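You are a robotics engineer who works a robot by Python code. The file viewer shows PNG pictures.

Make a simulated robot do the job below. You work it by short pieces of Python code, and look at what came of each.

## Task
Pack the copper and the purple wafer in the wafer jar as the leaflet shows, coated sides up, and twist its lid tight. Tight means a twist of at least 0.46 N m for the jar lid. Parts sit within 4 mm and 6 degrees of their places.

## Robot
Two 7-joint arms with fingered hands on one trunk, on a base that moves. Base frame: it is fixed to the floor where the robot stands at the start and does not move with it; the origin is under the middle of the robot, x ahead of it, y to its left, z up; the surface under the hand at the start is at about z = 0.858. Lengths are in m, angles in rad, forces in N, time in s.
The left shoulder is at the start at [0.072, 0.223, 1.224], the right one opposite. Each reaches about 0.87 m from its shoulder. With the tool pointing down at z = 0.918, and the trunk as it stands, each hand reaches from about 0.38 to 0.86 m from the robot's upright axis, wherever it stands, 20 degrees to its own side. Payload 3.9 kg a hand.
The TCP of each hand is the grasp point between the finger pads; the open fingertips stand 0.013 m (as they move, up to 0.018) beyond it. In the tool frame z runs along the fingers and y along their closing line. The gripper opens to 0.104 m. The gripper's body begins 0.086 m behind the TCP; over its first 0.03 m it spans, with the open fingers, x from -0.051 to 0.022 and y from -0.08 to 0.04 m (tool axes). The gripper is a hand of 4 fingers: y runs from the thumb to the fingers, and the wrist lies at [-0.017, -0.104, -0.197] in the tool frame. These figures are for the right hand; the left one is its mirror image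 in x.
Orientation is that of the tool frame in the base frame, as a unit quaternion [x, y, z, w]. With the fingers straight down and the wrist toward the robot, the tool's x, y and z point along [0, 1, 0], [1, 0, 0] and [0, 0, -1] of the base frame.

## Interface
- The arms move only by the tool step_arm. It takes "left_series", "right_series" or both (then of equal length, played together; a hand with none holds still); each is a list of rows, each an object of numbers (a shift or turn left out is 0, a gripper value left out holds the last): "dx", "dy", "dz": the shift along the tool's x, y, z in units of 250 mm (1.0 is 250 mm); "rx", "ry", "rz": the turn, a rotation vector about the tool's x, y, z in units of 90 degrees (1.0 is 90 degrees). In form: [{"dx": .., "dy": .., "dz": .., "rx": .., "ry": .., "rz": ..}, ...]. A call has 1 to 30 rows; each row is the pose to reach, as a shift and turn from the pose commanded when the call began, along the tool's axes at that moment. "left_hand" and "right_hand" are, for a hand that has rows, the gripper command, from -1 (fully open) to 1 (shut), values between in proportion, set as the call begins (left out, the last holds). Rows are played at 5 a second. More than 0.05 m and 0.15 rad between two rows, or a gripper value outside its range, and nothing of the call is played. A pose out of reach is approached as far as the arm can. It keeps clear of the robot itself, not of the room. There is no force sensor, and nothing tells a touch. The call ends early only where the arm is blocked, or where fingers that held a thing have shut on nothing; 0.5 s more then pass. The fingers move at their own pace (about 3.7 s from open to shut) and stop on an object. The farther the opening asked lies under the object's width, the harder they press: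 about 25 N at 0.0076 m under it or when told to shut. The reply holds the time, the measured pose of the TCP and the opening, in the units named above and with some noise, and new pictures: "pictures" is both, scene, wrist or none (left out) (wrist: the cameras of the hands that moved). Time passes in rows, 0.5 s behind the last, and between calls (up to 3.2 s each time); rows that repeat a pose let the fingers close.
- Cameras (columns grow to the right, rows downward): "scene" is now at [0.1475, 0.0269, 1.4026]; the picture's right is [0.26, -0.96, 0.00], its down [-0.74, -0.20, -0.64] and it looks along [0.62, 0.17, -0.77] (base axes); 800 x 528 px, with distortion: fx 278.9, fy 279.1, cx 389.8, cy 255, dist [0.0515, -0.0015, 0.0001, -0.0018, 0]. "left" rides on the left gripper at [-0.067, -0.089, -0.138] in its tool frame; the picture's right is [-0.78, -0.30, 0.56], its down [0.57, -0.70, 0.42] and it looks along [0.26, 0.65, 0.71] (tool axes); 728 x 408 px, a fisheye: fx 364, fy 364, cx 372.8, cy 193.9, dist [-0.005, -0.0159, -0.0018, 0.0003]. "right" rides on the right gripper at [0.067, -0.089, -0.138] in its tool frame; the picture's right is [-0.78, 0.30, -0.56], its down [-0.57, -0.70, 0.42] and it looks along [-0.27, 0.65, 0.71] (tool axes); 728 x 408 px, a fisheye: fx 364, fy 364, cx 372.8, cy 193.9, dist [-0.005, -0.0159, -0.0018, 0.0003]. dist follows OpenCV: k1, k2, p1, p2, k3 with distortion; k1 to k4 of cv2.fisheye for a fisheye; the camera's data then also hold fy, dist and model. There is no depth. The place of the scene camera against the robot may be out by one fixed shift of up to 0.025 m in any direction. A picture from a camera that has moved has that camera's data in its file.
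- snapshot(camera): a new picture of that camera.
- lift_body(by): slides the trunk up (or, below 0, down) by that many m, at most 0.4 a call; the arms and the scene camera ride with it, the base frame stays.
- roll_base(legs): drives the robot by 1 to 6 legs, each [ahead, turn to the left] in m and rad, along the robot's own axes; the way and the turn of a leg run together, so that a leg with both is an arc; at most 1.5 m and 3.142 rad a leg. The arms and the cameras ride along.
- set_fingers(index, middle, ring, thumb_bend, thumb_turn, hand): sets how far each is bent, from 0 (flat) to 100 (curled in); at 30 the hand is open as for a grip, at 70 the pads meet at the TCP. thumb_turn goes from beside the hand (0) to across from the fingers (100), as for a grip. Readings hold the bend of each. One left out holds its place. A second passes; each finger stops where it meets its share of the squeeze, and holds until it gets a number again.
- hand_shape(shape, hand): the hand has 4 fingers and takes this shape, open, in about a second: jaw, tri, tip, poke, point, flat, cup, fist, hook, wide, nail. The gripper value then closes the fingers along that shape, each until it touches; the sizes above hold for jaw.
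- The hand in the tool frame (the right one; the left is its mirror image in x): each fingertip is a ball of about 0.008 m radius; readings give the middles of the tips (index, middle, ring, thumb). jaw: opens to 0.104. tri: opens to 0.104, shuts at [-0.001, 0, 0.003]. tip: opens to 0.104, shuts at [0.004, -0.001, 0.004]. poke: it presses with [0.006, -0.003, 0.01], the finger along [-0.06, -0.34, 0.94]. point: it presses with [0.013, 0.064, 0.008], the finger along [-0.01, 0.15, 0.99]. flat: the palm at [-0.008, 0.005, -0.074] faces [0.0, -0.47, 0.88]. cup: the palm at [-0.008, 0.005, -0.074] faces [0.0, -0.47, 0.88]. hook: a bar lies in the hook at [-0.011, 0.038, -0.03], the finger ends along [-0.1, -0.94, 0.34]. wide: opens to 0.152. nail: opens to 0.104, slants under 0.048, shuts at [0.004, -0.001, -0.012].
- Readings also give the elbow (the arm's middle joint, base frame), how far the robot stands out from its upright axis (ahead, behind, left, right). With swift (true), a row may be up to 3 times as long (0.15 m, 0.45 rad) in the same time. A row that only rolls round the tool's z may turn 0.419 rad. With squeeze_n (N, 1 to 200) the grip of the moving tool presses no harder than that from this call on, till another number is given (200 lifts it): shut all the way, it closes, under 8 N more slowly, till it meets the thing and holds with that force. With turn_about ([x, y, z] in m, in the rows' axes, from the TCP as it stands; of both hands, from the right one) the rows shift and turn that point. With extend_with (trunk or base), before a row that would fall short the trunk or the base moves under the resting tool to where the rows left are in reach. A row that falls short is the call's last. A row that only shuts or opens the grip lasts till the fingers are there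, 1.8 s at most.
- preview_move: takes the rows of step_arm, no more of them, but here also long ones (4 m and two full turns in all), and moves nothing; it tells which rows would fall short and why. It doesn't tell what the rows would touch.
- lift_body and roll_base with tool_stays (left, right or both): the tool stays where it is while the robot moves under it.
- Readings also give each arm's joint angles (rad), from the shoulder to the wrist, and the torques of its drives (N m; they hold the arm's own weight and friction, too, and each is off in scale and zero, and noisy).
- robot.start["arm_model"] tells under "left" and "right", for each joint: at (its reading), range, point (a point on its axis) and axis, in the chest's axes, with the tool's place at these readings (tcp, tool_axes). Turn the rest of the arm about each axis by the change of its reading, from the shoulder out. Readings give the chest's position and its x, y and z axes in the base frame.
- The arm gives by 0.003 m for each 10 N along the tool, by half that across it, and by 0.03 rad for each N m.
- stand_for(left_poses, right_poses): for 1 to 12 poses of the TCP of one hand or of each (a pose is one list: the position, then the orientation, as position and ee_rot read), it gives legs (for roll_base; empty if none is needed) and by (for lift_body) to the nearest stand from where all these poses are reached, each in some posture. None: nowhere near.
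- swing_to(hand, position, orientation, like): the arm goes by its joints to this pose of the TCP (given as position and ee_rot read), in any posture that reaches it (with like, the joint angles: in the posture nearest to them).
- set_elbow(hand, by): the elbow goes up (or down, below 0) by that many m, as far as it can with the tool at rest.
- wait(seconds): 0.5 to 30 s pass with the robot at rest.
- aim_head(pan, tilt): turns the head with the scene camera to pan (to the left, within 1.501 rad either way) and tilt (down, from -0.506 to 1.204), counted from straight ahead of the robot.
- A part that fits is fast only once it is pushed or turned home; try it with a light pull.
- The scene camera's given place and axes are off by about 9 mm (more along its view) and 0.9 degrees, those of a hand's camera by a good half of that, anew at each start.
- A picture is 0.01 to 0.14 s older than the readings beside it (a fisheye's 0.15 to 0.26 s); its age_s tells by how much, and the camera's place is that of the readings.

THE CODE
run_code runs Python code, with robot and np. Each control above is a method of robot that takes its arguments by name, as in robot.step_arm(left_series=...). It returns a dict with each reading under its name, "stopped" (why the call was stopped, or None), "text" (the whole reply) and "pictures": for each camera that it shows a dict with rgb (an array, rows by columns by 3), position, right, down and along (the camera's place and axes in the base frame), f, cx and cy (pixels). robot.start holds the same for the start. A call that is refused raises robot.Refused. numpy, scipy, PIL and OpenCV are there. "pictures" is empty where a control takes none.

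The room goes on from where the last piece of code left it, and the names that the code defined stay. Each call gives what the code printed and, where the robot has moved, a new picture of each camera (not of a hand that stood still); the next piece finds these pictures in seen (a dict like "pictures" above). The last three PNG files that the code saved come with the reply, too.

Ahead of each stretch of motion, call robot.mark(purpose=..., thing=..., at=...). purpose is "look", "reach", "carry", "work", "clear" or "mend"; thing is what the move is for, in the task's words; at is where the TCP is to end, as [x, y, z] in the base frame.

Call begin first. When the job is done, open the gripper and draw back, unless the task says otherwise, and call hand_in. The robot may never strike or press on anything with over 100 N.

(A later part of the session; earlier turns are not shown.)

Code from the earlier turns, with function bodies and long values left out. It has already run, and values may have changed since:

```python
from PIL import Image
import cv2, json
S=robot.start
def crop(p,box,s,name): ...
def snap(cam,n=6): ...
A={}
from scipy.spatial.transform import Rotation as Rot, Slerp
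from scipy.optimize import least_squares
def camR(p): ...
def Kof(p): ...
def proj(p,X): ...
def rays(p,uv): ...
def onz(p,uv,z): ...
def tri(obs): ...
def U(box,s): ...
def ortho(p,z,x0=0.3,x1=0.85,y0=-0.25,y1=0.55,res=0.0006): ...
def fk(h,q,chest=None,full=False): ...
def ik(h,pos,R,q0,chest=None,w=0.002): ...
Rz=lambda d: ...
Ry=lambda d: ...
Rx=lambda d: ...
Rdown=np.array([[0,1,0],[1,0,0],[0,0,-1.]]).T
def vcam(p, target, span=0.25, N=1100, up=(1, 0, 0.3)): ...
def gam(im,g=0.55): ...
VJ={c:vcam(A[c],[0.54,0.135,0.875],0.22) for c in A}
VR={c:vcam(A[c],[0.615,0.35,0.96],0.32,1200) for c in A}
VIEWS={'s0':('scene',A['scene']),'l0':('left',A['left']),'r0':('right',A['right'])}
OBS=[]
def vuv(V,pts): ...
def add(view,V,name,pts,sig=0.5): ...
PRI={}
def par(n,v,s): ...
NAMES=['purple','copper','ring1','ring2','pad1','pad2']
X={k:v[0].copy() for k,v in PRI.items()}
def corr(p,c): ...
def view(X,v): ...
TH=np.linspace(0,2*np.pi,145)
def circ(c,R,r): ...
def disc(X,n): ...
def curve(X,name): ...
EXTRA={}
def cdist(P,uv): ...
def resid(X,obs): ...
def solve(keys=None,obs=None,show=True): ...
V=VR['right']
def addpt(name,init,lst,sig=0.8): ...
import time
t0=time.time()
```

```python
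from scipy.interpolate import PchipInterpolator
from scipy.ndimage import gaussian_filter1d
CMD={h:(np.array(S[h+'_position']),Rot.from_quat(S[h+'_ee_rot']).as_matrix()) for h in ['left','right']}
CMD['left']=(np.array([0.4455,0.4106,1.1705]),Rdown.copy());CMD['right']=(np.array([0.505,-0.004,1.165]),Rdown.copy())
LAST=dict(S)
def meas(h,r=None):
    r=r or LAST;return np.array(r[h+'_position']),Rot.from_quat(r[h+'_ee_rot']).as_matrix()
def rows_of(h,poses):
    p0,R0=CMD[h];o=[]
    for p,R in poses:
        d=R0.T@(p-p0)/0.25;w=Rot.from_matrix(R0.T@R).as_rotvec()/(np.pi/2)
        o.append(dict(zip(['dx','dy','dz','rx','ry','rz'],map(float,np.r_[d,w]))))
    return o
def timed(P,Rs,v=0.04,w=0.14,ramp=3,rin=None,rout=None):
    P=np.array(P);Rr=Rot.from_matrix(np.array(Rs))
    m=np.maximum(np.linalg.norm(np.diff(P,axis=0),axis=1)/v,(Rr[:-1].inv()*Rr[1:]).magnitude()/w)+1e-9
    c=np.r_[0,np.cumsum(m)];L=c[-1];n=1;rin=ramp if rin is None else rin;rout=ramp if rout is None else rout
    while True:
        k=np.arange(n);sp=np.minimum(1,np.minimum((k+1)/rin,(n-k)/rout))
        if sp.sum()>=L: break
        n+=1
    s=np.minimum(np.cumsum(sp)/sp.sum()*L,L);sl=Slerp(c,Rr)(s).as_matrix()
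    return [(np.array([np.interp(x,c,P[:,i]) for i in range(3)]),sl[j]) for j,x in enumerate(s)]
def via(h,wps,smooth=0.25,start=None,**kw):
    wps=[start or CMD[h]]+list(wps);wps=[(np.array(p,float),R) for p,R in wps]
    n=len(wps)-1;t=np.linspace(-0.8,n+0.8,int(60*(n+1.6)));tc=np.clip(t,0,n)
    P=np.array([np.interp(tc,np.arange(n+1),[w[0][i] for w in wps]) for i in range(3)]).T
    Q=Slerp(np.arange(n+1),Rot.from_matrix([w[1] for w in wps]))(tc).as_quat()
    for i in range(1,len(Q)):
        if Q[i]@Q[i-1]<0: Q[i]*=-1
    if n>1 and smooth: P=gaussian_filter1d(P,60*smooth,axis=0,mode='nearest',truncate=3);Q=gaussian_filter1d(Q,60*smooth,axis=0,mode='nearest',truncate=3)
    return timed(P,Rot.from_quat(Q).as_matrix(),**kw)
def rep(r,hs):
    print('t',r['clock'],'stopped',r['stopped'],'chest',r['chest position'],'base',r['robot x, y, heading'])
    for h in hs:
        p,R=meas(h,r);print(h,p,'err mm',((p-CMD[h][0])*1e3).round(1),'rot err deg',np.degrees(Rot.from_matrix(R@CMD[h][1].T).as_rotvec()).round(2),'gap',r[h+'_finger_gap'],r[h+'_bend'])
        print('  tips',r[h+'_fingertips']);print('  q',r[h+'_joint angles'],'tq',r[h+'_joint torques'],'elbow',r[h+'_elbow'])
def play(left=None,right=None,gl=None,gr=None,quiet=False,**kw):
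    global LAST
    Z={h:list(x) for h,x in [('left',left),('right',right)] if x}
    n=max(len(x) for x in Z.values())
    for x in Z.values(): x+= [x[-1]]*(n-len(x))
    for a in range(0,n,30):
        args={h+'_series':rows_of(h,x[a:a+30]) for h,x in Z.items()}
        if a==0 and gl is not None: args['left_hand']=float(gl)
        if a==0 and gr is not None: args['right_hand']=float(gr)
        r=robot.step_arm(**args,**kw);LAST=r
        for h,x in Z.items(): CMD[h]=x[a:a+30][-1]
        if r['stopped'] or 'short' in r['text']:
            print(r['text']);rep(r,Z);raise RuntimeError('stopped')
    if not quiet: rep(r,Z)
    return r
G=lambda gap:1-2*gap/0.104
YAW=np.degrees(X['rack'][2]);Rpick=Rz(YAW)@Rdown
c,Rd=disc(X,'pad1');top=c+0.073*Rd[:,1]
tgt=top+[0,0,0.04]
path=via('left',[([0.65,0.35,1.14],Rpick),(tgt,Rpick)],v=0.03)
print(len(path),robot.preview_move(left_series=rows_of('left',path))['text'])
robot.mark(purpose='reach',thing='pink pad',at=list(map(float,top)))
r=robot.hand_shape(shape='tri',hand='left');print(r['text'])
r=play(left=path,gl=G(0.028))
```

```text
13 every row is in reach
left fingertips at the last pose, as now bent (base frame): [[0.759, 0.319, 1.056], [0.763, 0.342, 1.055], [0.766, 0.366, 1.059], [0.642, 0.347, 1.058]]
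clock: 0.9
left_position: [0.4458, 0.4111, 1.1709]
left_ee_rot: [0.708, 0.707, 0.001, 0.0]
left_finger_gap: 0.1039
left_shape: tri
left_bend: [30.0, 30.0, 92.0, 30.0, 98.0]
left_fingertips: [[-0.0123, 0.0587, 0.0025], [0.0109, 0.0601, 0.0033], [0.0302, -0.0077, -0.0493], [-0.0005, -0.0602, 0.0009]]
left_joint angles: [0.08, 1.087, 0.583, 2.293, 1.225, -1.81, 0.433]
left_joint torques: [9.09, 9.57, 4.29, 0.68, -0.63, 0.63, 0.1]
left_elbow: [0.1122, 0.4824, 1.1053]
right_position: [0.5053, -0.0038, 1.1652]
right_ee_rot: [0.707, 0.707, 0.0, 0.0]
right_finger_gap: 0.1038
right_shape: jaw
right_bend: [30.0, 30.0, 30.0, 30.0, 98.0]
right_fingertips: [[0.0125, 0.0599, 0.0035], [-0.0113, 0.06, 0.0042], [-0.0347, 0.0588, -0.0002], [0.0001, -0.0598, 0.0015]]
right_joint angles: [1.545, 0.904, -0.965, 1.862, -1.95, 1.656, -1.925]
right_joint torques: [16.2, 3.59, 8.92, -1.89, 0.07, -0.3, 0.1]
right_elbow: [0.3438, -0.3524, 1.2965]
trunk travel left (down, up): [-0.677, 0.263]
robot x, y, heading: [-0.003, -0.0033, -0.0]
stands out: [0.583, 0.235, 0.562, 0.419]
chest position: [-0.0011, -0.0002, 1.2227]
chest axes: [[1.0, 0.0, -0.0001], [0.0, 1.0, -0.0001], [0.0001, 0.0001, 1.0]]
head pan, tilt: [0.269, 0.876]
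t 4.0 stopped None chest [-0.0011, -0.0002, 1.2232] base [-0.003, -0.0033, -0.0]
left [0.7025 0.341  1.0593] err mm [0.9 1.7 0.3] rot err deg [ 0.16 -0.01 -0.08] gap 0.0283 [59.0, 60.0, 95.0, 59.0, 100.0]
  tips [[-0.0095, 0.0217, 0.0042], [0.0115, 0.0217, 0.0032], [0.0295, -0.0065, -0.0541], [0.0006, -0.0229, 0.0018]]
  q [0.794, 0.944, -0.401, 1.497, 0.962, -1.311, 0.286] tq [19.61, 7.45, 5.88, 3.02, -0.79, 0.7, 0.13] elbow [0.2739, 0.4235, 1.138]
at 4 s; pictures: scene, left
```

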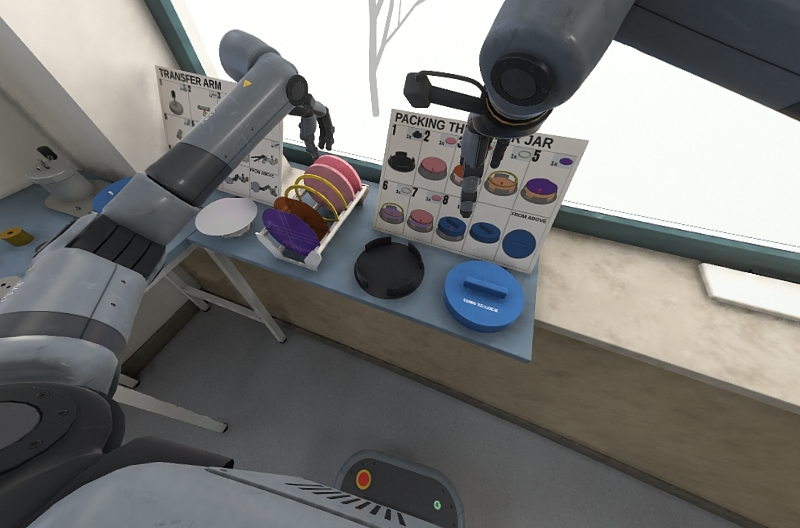

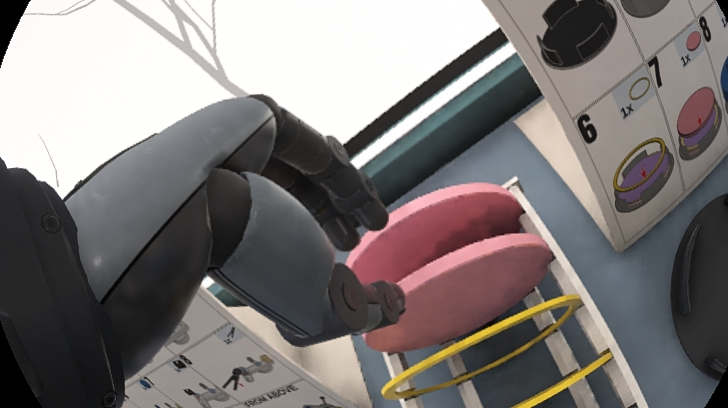

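```python
RD={'l0':S,'r0':S,'s0':S}
def newview(name,cam,n=4):
    ps=[robot.snapshot(camera=cam)['pictures'][cam] for i in range(n)]
    p=dict(ps[-1]);p['rgb']=np.clip(np.mean([q['rgb'].astype(float) for q in ps],0)+.5,0,255).astype(np.uint8)
    for k in ['position','right','down','along']: p[k]=np.mean([q[k] for q in ps],0)
    VIEWS[name]=(cam,p);RD[name]=LAST;return p
def draw(V,vn,curves=(),balls=(),im=None):
    # V is a virtual view built on the uncorrected camera of view vn
    im=(V['rgb'] if im is None else im).copy();pc=view(X,vn);p0=VIEWS[vn][1]
    f=lambda P:proj(V,p0['position']+rays(p0,proj(pc,P)))
    for cv in curves:
        P=curve(X,cv) if isinstance(cv,str) else cv
        for u in f(P):
            if np.all(np.abs(u)<5000): cv2.circle(im,(int(u[0]*16),int(u[1]*16)),24,(0,255,0),-1,cv2.LINE_AA,4)
    for b in balls:
        u=f(b)[0];rr=0.008/np.linalg.norm(b-pc['position'])*V['f']
        cv2.circle(im,(int(u[0]),int(u[1])),int(rr),(0,255,255),1,cv2.LINE_AA)
    return im
def tips(h,r=None):
    r=r or LAST;p,R=meas(h,r);return np.array(r[h+'_fingertips'])@R.T+p
def save(im,n): Image.fromarray(im).save(n+'.png')
p=newview('l1','left');ps=newview('s1','scene')
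V1=vcam(p,[0.69,0.335,0.98],0.22,1200);V1b=vcam(p,meas('left')[0],0.1,1000);V1s=vcam(ps,[0.69,0.34,1.05],0.25,1000,up=(0,0,1))
save(draw(V1,'l1',['pad1:f','pad1:b','pad2:f','pad2:b','ring1','ring2'],tips('left')),'a')
save(draw(V1b,'l1',[],tips('left'),gam(V1b['rgb'])),'b');save(draw(V1s,'s1',['pad1:f'],tips('left'),gam(V1s['rgb'],.7)),'c')
```

```text
at 4 s; pictures: a.png, b.png, c.png
```

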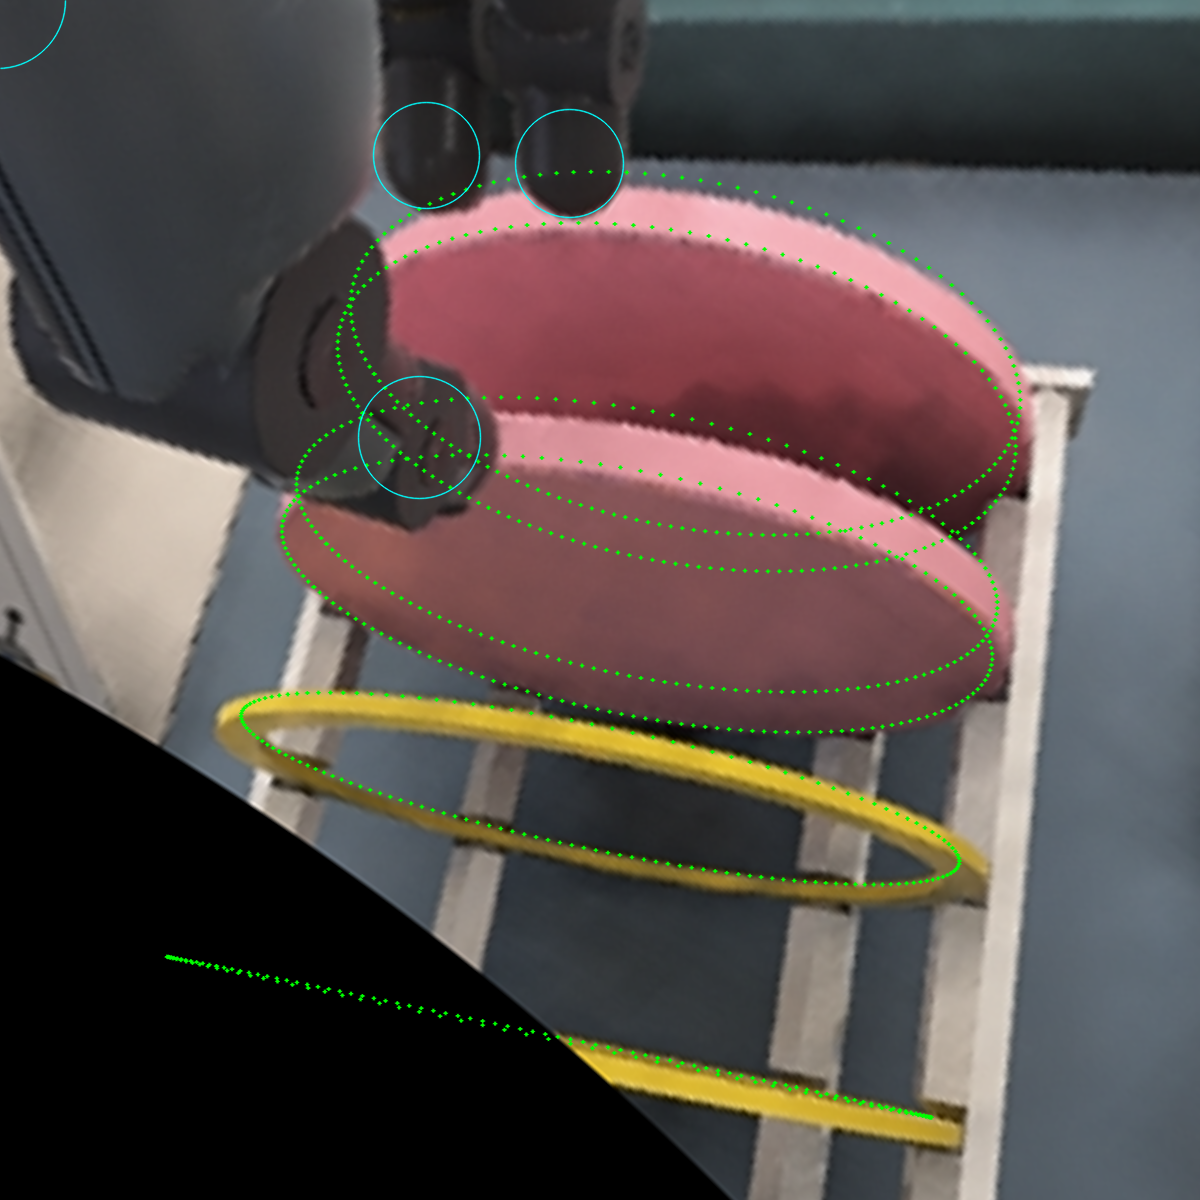

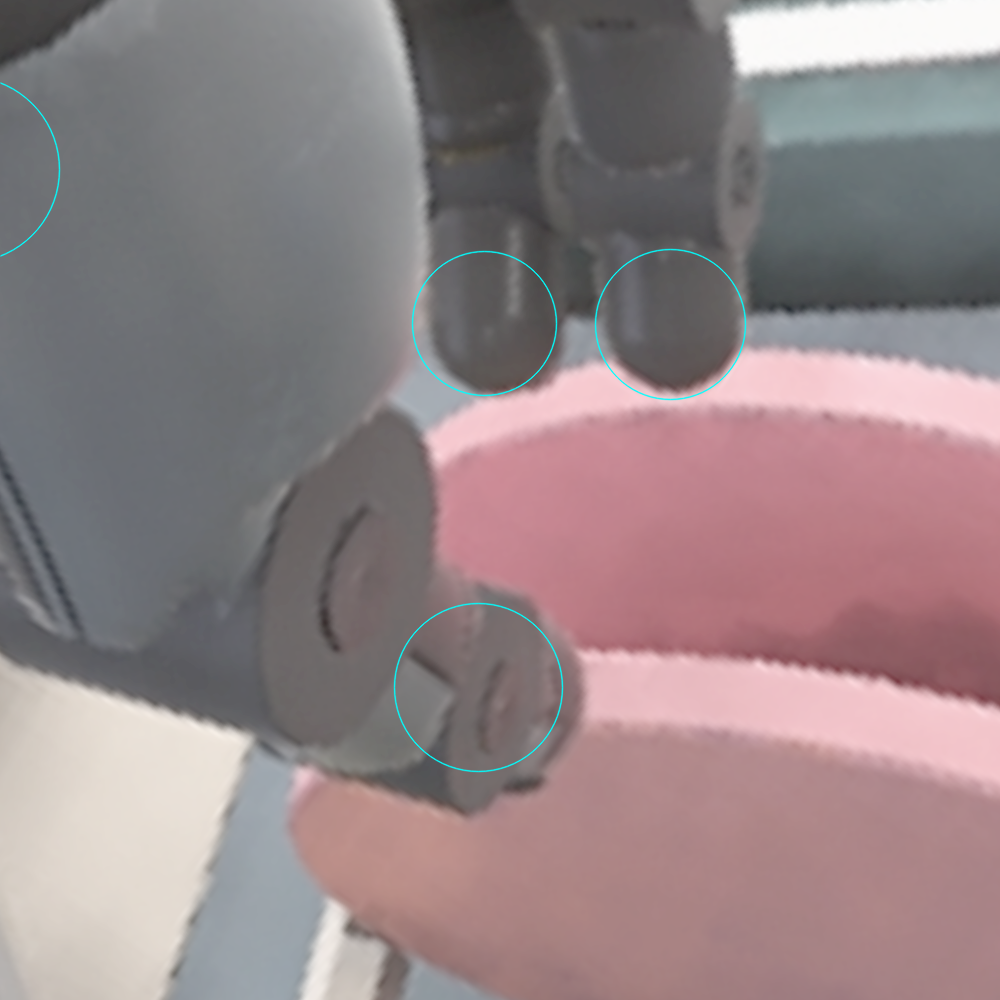

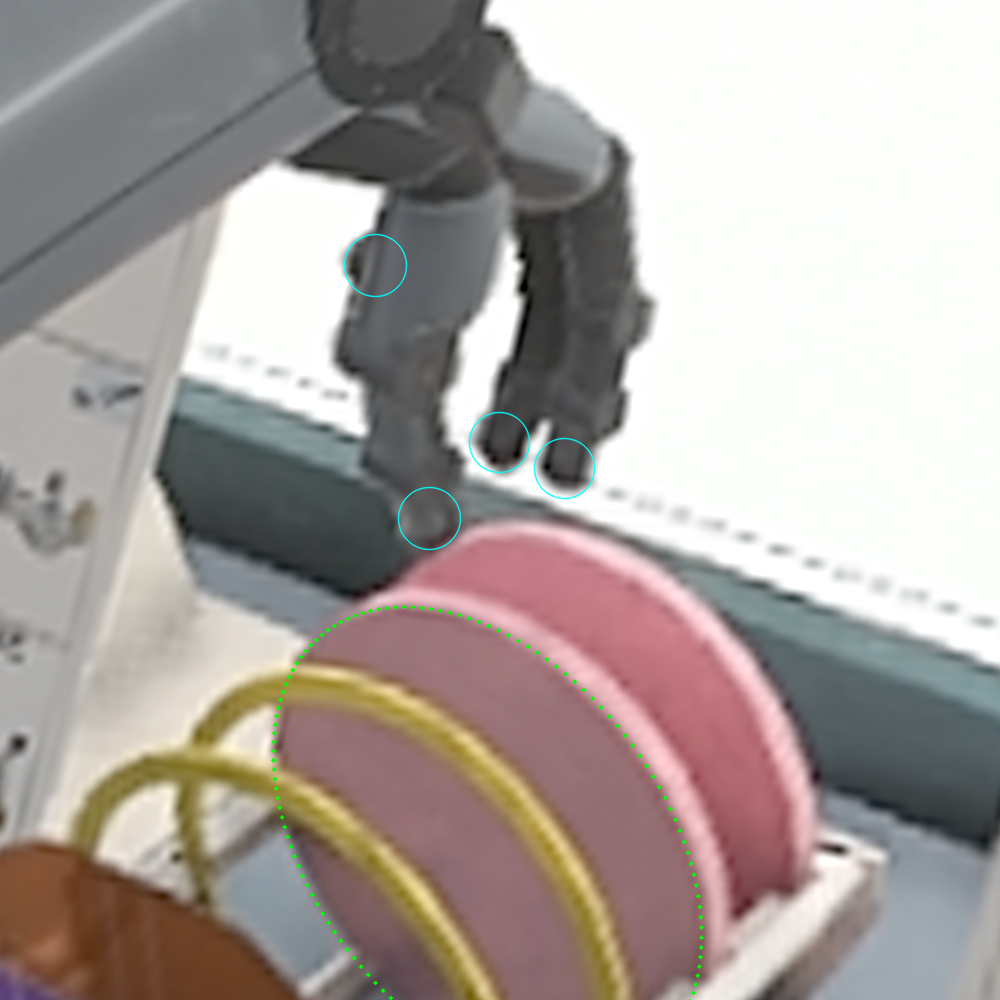

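```python
par('rg',[0.0745,0.067,0.004],[.002,.004,.002])
def ringc(X,t):
    c,R=disc(X,'ring'+t[1]);g=X['rg']
    return circ(c+R[:,2]*g[2]*(-.5 if t[2][1]=='f' else .5),R,g[0] if t[2][0]=='o' else g[1])
EXTRA['rg']=ringc
FIX={}
EXTRA['fix']=lambda X,t:FIX[t[1]][None]
def addfix(v,V,P,pt,sig):
    k=str(len(FIX));FIX[k]=np.array(P);add(v,V,'fix:'+k,[pt],sig)
def vnoise(v): par('v_'+v,np.zeros(6),[.0015]*3+[.0005]*3)
vnoise('l1');vnoise('l0')
V=V1
add('l1',V,'pad1:b',[(520,413),(620,420),(720,438),(820,468),(900,505),(970,555)])
add('l1',V,'pad1:f',[(520,464),(620,471),(720,491),(820,523),(900,560),(960,600),(279,525),(330,598),(430,660),(580,712),(720,735),(840,735),(920,720)])
add('l1',V,'pad2:b',[(450,208),(650,188),(750,204),(850,238),(950,297),(1000,350)])
add('l1',V,'pad2:f',[(450,247),(550,231),(650,231),(750,248),(850,283),(950,345)])
add('l1',V,'rg:2:ob',[(300,694),(400,696),(500,704),(620,722),(760,750),(880,790),(950,828)])
add('l1',V,'rg:2:of',[(218,735),(400,722),(500,733),(620,751),(760,783),(400,828),(560,867),(700,892),(780,900),(900,903)])
add('l1',V,'ring1',[(640,1072),(760,1097),(880,1120)])
T=tips('left')
addfix('l1',V1b,T[0],(675,322),1.5);addfix('l1',V1b,T[1],(497,326),1.5)
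addfix('s1',V1s,T[0],(566,463),.7);addfix('s1',V1s,T[1],(503,440),.7);addfix('s1',V1s,T[3],(428,520),.7)
addfix('l0',VR['left'],tips('left',S)[0],(203,288),2)
# thickness from far views is blurred: weigh them less
OBS=[(v,n,uv,(1.2 if n.endswith(':b') and v[1]=='0' else sg)) for v,n,uv,sg in OBS]
solve()
for n in NAMES: print(n,disc(X,n)[0],disc(X,n)[0]+0.075*disc(X,n)[1][:,1])
```

```text
cam_left [-0.0098  0.0022 -0.0011 -0.0018  0.0028  0.0014] +- [0.0029 0.003  0.0032 0.0009 0.0009 0.0019]
cam_right [-0.004  -0.0006 -0.0024  0.0011  0.001   0.0021] +- [0.0033 0.0035 0.0036 0.0017 0.0019 0.002 ]
cam_scene [-0.0042  0.0089  0.0162  0.0005 -0.0031 -0.0187] +- [0.0047 0.0051 0.0035 0.0037 0.0034 0.0029]
zt [0.858] +- [0.0015]
jar [ 0.5435  0.1319 -0.1286] +- [0.0015 0.0012 0.0043]
jg [0.0035 0.0876 0.0778 0.0794 0.0325 0.4683] +- [0.0011 0.0004 0.0005 0.0006 0.001  0.0032]
rack [ 0.5236  0.362  -0.1265  0.044 ] +- [0.002  0.001  0.0043 0.0005]
purple [-0.0001 -0.0001 -0.0002  0.0112 -0.0035] +- [0.0015 0.0005 0.001  0.0046 0.005 ]
copper [-0.0003  0.     -0.0004 -0.0149 -0.004 ] +- [0.0011 0.0004 0.0009 0.0068 0.0056]
ring1 [ 0.      0.0003  0.0006 -0.0004 -0.0039] +- [0.0009 0.0004 0.0008 0.0058 0.0055]
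ring2 [ 0.0002 -0.      0.0003 -0.0025  0.0087] +- [0.0009 0.0004 0.0008 0.0036 0.0045]
pad1 [ 0.0009  0.0001 -0.0004  0.021   0.0021] +- [0.0012 0.0005 0.0008 0.0043 0.0046]
pad2 [-0.0007 -0.0003  0.0002  0.036   0.0065] +- [0.0016 0.0005 0.001  0.0132 0.0078]
zc [0.9458] +- [0.0015]
Rw [0.0744] +- [0.0003]
Rr [0.0704] +- [0.0004]
Rp [0.0732] +- [0.0004]
tp [0.0092] +- [0.0002]
edge [ 0.4409 -0.1192] +- [0.0015 0.0067]
rg [0.0735 0.067  0.0042] +- [0.0005 0.004  0.0002]
rms 0.6286249437038752
purple [0.5235 0.362  0.9456] [0.5244 0.3619 1.0206]
copper [0.567  0.3565 0.9454] [0.5658 0.3567 1.0204]
ring1 [0.6109 0.3512 0.9464] [0.6108 0.3512 1.0214]
ring2 [0.6546 0.3454 0.946 ] [0.6544 0.3454 1.021 ]
pad1 [0.6989 0.3398 0.9453] [0.7005 0.3396 1.0203]
pad2 [0.7409 0.3341 0.9459] [0.7436 0.3338 1.0209]
at 4 s; pictures: none, as the robot has not moved
```

```python
YAW=np.degrees(X['rack'][2]);Rpick=Rz(YAW)@Rdown
c,Rd=disc(X,'pad1');g=c+(0.0733-0.0045)*Rd[:,1]
err=meas('left')[0]-CMD['left'][0]
robot.mark(purpose='reach',thing='pink pad',at=list(map(float,g)))
Rg=Rz(YAW)@Ry(1.0)@Rdown
r=play(left=via('left',[(g-err*0.8,Rg)],v=0.015,ramp=2))
r=play(left=[CMD['left']],gl=1,squeeze_n=14)
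print(g)
p=newview('l2','left');V2=vcam(p,[0.69,0.335,0.98],0.22,1200)
save(draw(V2,'l2',['pad1:f','pad1:b','pad2:f','pad2:b','rg:2:of','rg:2:ib'],tips('left')),'a')
```

```text
t 5.5 stopped None chest [-0.0005, 0.0001, 1.2245] base [-0.003, -0.0033, -0.0]
left [0.7003 0.3381 1.0216] err mm [ 0.7 -0.2  7.7] rot err deg [-0.2  -0.91 -0.29] gap 0.0287 [59.0, 60.0, 95.0, 59.0, 100.0]
  tips [[-0.0095, 0.0217, 0.0042], [0.0116, 0.021, 0.003], [0.0295, -0.0065, -0.0541], [0.0006, -0.0229, 0.0018]]
  q [0.731, 0.92, -0.415, 1.494, 0.925, -1.243, 0.29] tq [12.97, 5.74, 2.82, 1.75, -0.05, -0.28, 0.05] elbow [0.2654, 0.4236, 1.1224]
t 7.4 stopped None chest [0.0002, 0.0011, 1.2236] base [-0.003, -0.0033, -0.0]
left [0.699  0.3386 1.0154] err mm [-0.6  0.3  1.5] rot err deg [-0.23 -0.01 -0.13] gap 0.0035 [68.0, 68.0, 99.0, 68.0, 100.0]
  tips [[-0.0081, 0.0098, 0.0043], [0.0109, 0.0093, 0.0041], [0.0299, -0.0069, -0.0598], [0.0013, -0.0107, 0.0028]]
  q [0.731, 0.916, -0.421, 1.487, 0.932, -1.25, 0.286] tq [19.52, 7.98, 5.8, 3.3, -0.77, 0.55, 0.14] elbow [0.2666, 0.4205, 1.1196]
[0.7003 0.3396 1.0141]
at 7 s; pictures: scene, left, a.png
```

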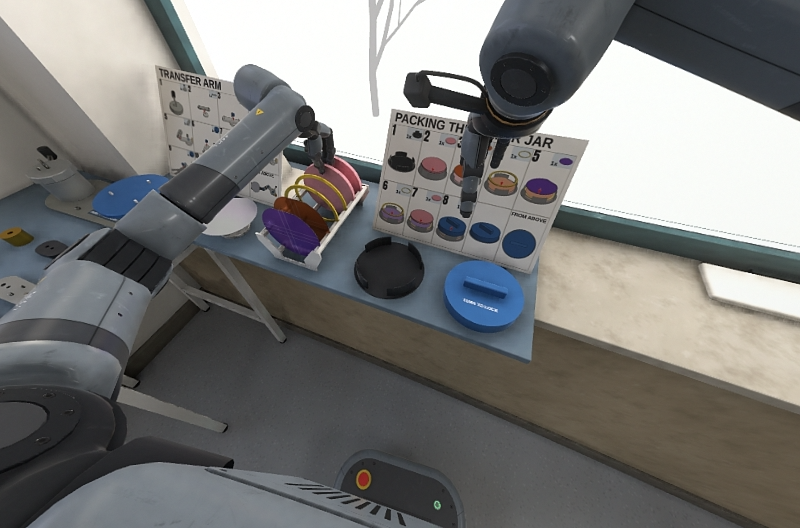

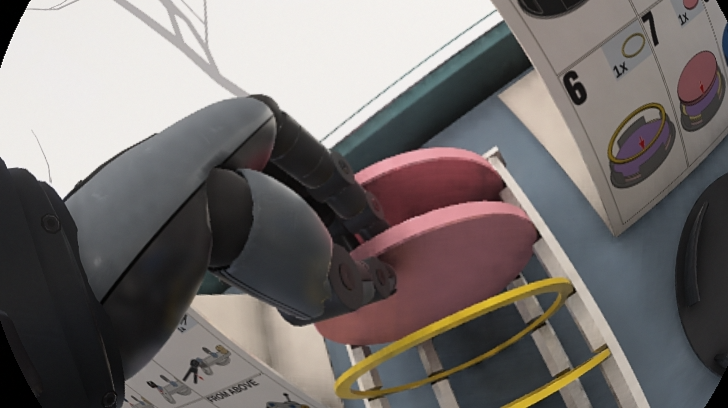

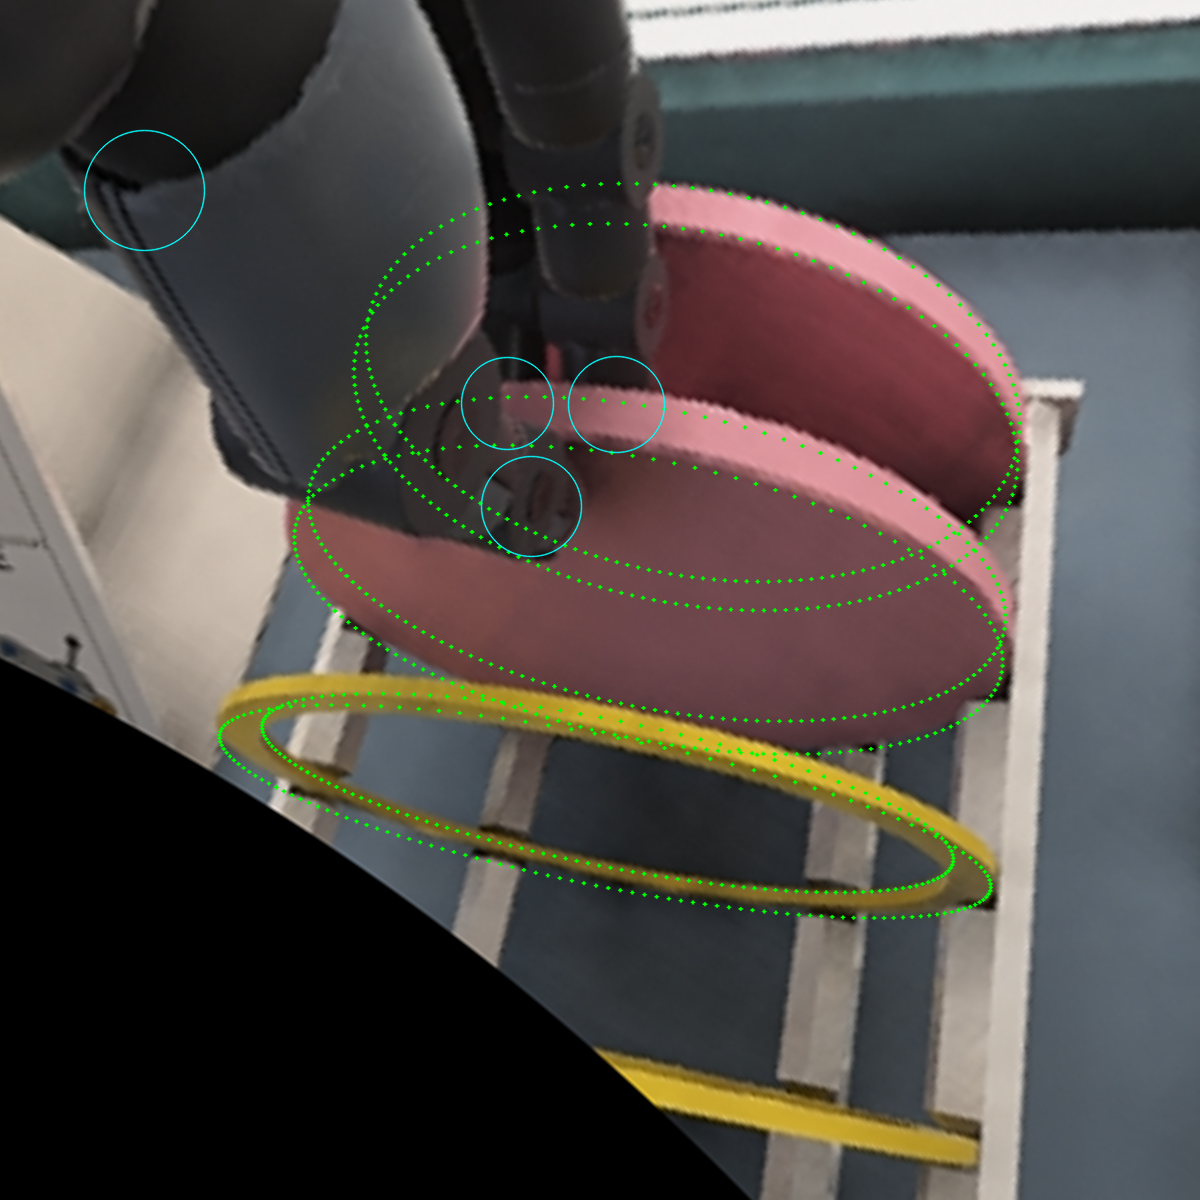

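```python
def jac(h,q):
    q=np.array(q);p,R=fk(h,q);J=np.zeros((6,7))
    for i in range(7):
        d=np.zeros(7);d[i]=1e-5;p2,R2=fk(h,q+d);J[:3,i]=(p2-p)/1e-5;J[3:,i]=Rot.from_matrix(R2@R.T).as_rotvec()/1e-5
    return J
J=jac('left',LAST['left_joint angles'])
dt=np.array([12.97, 5.74, 2.82, 1.75, -0.05, -0.28, 0.05])-np.array([19.55, 7.7, 5.84, 3.15, -0.78, 0.62, 0.135])
F=np.linalg.lstsq(J[:3].T,-dt,rcond=None)[0];print(F,-J[:3].T@F,dt)
ps=newview('s2','scene');pr=newview('r2','right')
a=vcam(VIEWS['s1'][1],[0.69,0.34,1.01],0.16,700,up=(0,0,1));b=vcam(ps,[0.69,0.34,1.01],0.16,700,up=(0,0,1))
save(np.hstack([draw(a,'s1',['ring2','pad1:f']),draw(b,'s2',['ring2','pad1:f'],tips('left'))]),'a')
a=vcam(VIEWS['r0'][1],[0.66,0.34,0.98],0.2,700);b=vcam(pr,[0.66,0.34,0.98],0.2,700)
save(np.hstack([draw(a,'r0',['ring2','ring1','pad1:f']),draw(b,'r2',['ring2','ring1','pad1:f'],tips('left'))]),'b')
p=VIEWS['l2'][1];pm,Rm=meas('left');print(Rm.T@(p['position']-pm),Rm.T@camR(p))
p=VIEWS['l1'][1];pm,Rm=meas('left',RD['l1']);print(Rm.T@(p['position']-pm),Rm.T@camR(p))
print(robot.snapshot(camera='left').keys(), [robot.snapshot(camera='left')['pictures']['left']['position'] for i in range(3)])
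```

```text
[2.8656 0.241  8.725 ] [-5.9327 -1.8576 -3.7241 -1.7797  0.8342 -1.3697 -0.1049] [-6.58  -1.96  -3.02  -1.4    0.73  -0.9   -0.085]
[-0.0667 -0.0871 -0.1362] [[-0.7759  0.5731  0.2639]
 [-0.2964 -0.7003  0.6494]
 [ 0.5569  0.4256  0.7132]]
[-0.0693 -0.0892 -0.1375] [[-0.7752  0.5736  0.2646]
 [-0.2983 -0.7016  0.6471]
 [ 0.5568  0.4226  0.7151]]
dict_keys(['stopped', 'text', 'taken', 'pictures']) [array([0.6064, 0.2839, 1.1533]), array([0.6064, 0.2839, 1.1533]), array([0.6064, 0.2839, 1.1533])]
at 7 s; pictures: a.png, b.png
```

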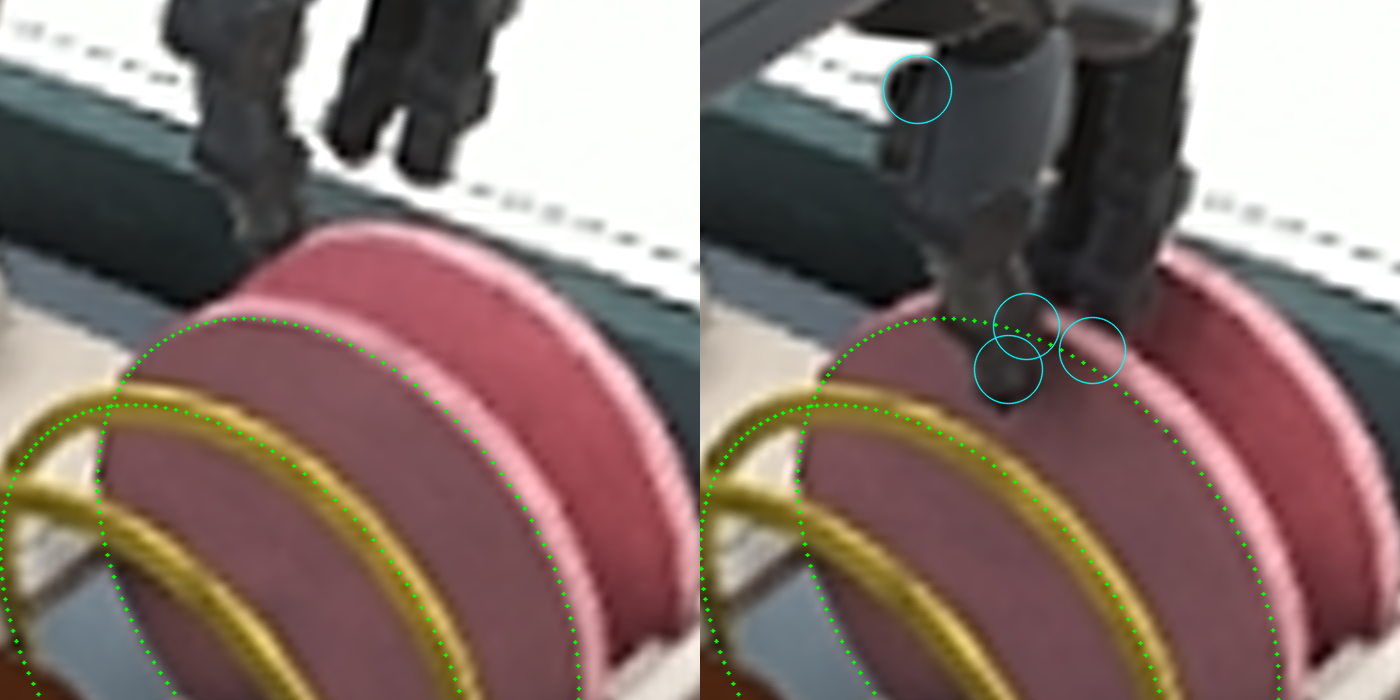

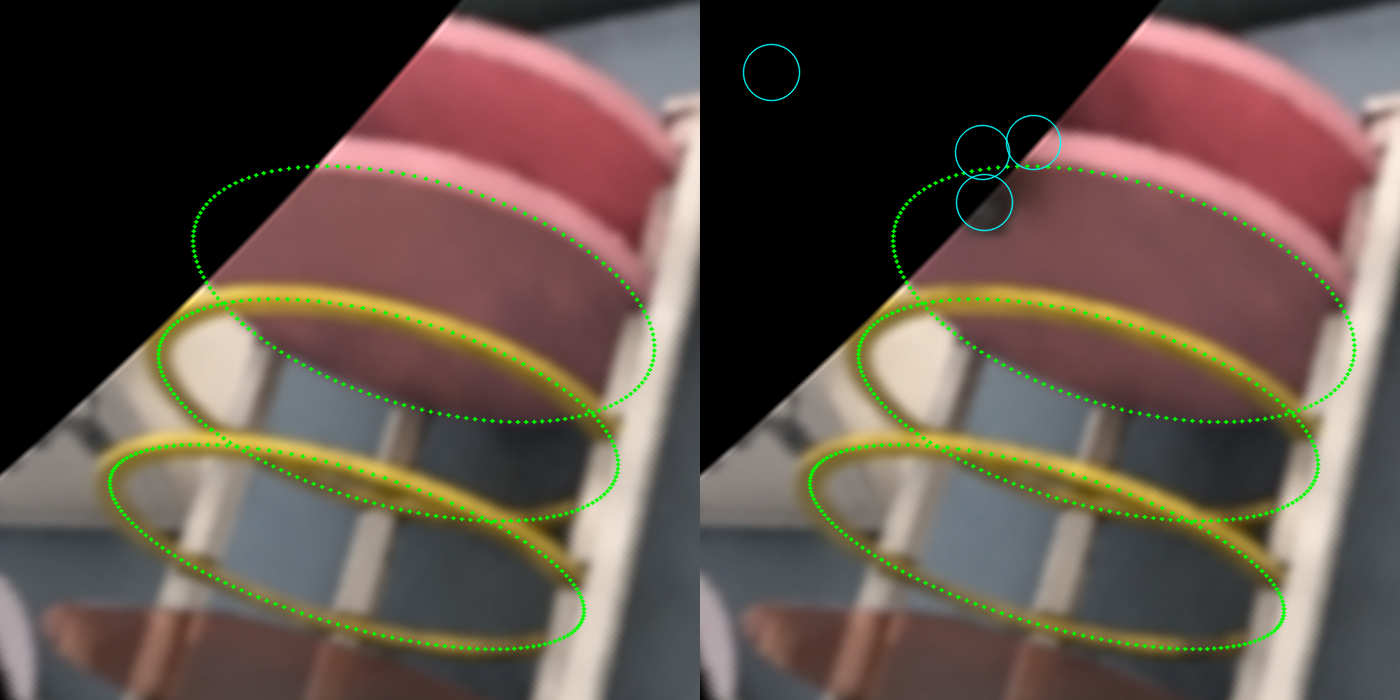

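```python
p3=newview('l3','left');print(p3['position'],VIEWS['l2'][1]['position'],seen['left']['position'],p3['along'],VIEWS['l2'][1]['along'])
print(VIEWS['s0'][1]['position'],VIEWS['s1'][1]['position'],VIEWS['s2'][1]['position'],VIEWS['r0'][1]['position'],VIEWS['r2'][1]['position'])
V3=vcam(p3,[0.69,0.335,0.98],0.22,1200)
save(draw(V3,'l3',['pad1:f','pad1:b','pad2:f','pad2:b','rg:2:of','rg:2:ib','ring1'],tips('left')),'a')
print(robot.snapshot(camera='left')['taken'])
print(robot.preview_move(left_series=[{'dx':0}]))
```

```text
[0.6064 0.2839 1.1533] [0.6064 0.2839 1.1533] [0.6064 0.2839 1.1533] [ 0.6656  0.177  -0.7251] [ 0.6656  0.177  -0.7251]
[0.1475 0.0269 1.4026] [0.1476 0.0269 1.4031] [0.1476 0.0268 1.4031] [0.4178 0.0638 1.3022] [0.4181 0.0639 1.3021]

{'stopped': None, 'text': 'every row is in reach\nleft fingertips at the last pose, as now bent (base frame): [[0.709, 0.329, 1.01], [0.711, 0.348, 1.01], [0.698, 0.368, 1.074], [0.689, 0.34, 1.011]]', 'every row is in reach': '', 'left fingertips at the last pose, as now bent (base frame)': [[0.709, 0.329, 1.01], [0.711, 0.348, 1.01], [0.698, 0.368, 1.074], [0.689, 0.34, 1.011]], 'pictures': {}}
at 7 s; pictures: scene, a.png
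```

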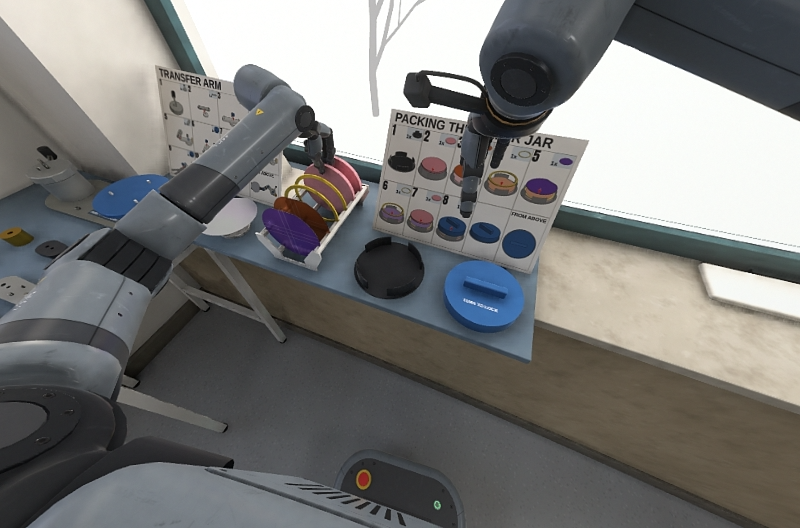

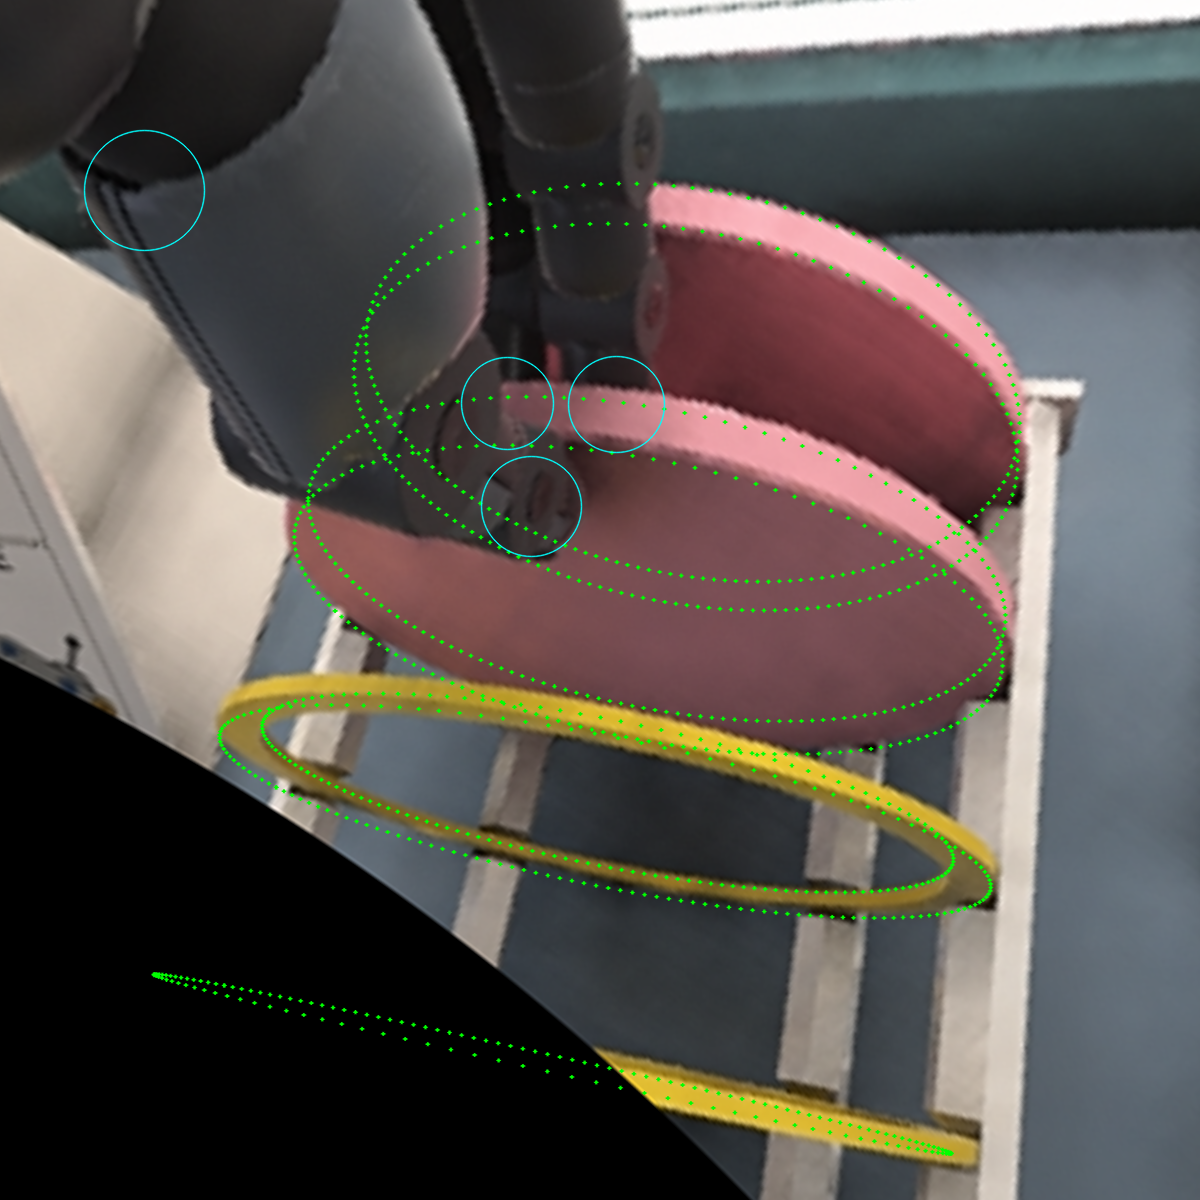

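```python
CAMT={'left':np.array([-0.0678,-0.0892,0.138*-1]),'right':np.array([0.067,-0.089,-0.138])}
Rct={h:meas(h,S)[1].T@camR(A[h]) for h in ['left','right']}
CAMT['left']=np.array([-0.0673,-0.0888,-0.1377])
def toolcam(h):
    p=dict(A[h]);p['position']=CAMT[h];p['right'],p['down'],p['along']=Rct[h].T;return corr(p,X['cam_'+h])
tc=toolcam('left')
for nm,pt,x in [('PIP',(643,140),-.0205),('PIPtop',(643,70),-.0205),('PIPbot',(643,205),-.0205),('DIP',(652,303),-.0185),('DIPt',(652,252),-.0185),('DIPb',(652,355),-.0185)]:
    v=rays(tc,vuv(V2,[pt]))[0];print(nm,tc['position']+v*(x-tc['position'][0])/v[0])
pm,Rm=meas('left',RD['l1']);sc=view(X,'s1')
for pt in [(590,470),(617,432),(626,398),(645,340),(654,305),(632,160)]:
    v=Rm.T@rays(sc,vuv(V1s,[pt]))[0];o=Rm.T@(sc['position']-pm);print(pt,o+v*(-0.018-o[0])/v[0])
for uv,z in [((392,109),1.1),((392,109),1.08),((588,140),1.1),((588,140),1.08),((373,228),.865),((530,273),.865)]: print(onz(view(X,'s0'),uv,z))
Vh=vcam(VIEWS['s1'][1],[0.5,0.0,1.22],0.3,1000,up=(0,0,1));save(gam(Vh['rgb']),'a')
Vh=vcam(VIEWS['s0'][1],[0.48,0.41,1.2],0.15,1000,up=(0,0,1));save(draw(Vh,'s0',[],tips('left',S),gam(Vh['rgb'])),'b')
```

```text
PIP [-0.0205  0.0193 -0.0391]
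PIPtop [-0.0205  0.0254 -0.0446]
PIPbot [-0.0205  0.0134 -0.0339]
DIP [-0.0185  0.0113 -0.0171]
DIPt [-0.0185  0.0165 -0.0218]
DIPb [-0.0185  0.0058 -0.0122]
(590, 470) [-0.018   0.0197  0.0014]
(617, 432) [-0.018   0.0319 -0.0045]
(626, 398) [-0.018   0.0358 -0.0128]
(645, 340) [-0.018   0.0441 -0.0264]
(654, 305) [-0.018   0.0479 -0.035 ]
(632, 160) [-0.018   0.0361 -0.0797]
[[0.8609 0.2033 1.1   ]]
[[0.9062 0.2145 1.08  ]]
[[ 0.8055 -0.243   1.1   ]]
[[ 0.8474 -0.2597  1.08  ]]
[[0.6637 0.2084 0.865 ]]
[[ 0.6088 -0.2037  0.865 ]]
at 7 s; pictures: a.png, b.png
```

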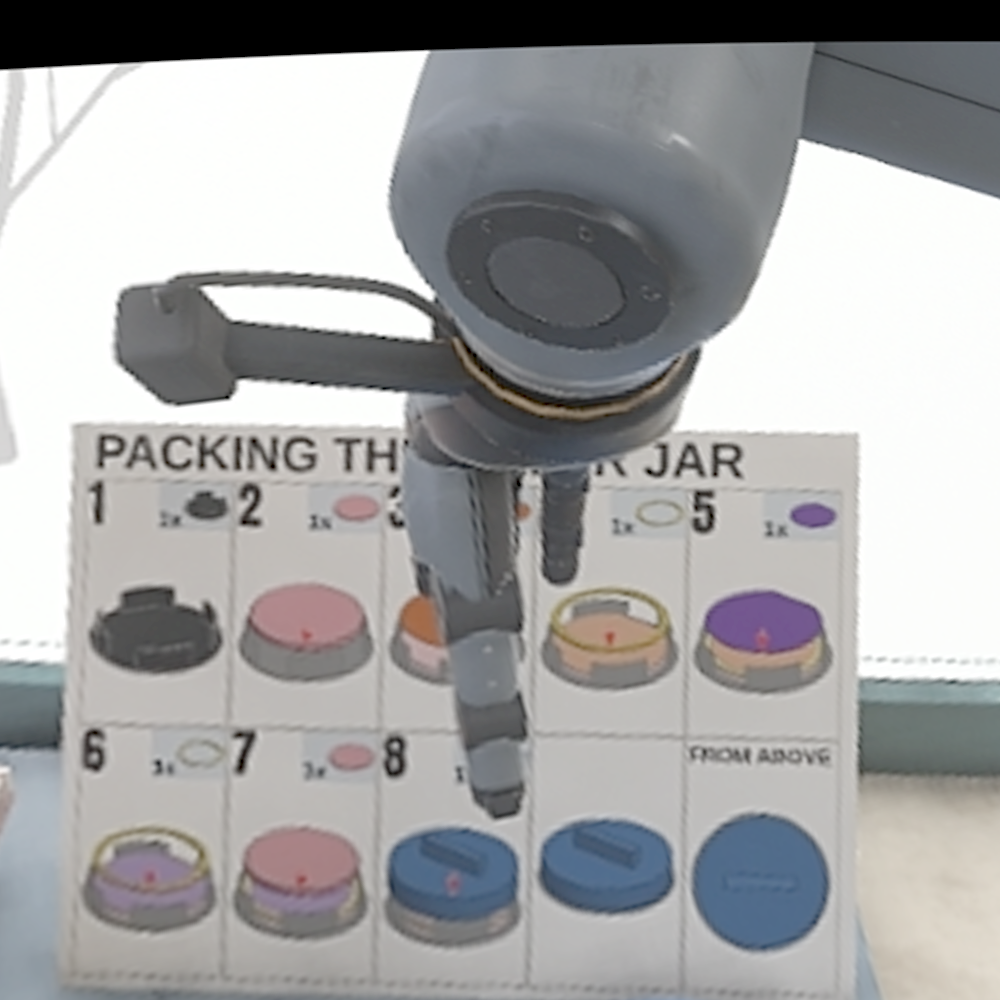

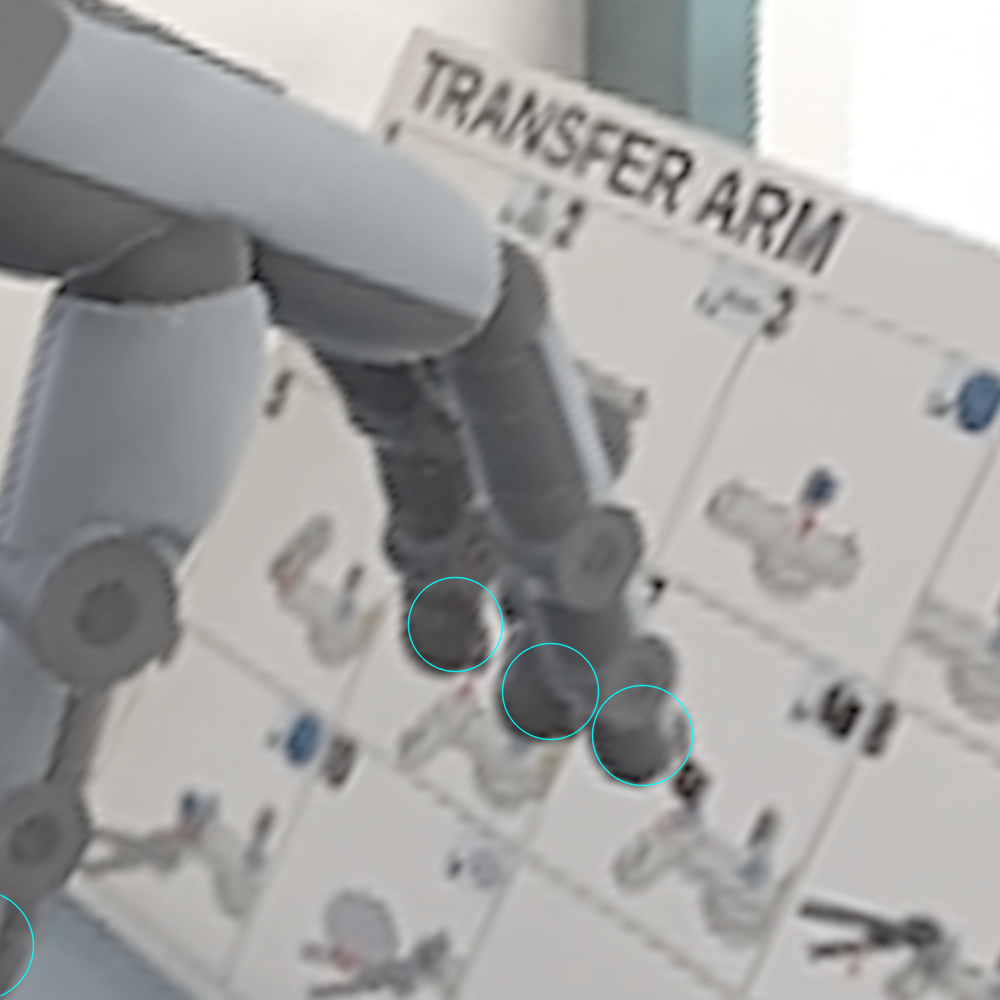

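```python
def fingerpts(tip,phi,L=0.019): return np.array(tip)+L*np.array([0,np.sin(np.radians(phi)),-np.cos(np.radians(phi))])
ims=[]
for vn,rd in [('s1','l1'),('l1','l1'),('s0','l0'),('l0','l0')]:
    pm,Rm=meas('left',RD[rd]);tp=np.array(RD[rd]['left_fingertips'])
    Vv=vcam(VIEWS[vn][1],pm+Rm@(tp[1]+[0,0.008,-0.025]),0.1,700,up=(0,0,1) if vn[0]=='s' else (1,0,.3))
    im=np.clip(Vv['rgb'].astype(float)*2.8,0,255).astype(np.uint8)
    pts=np.array([tp[1]]+[fingerpts(tp[1],a) for a in [0,20,40,60,80]])
    ims.append(draw(Vv,vn,[pts@Rm.T+pm],[],im))
save(np.vstack([np.hstack(ims[:2]),np.hstack(ims[2:])]),'a')
```

```text
at 7 s; pictures: a.png
```

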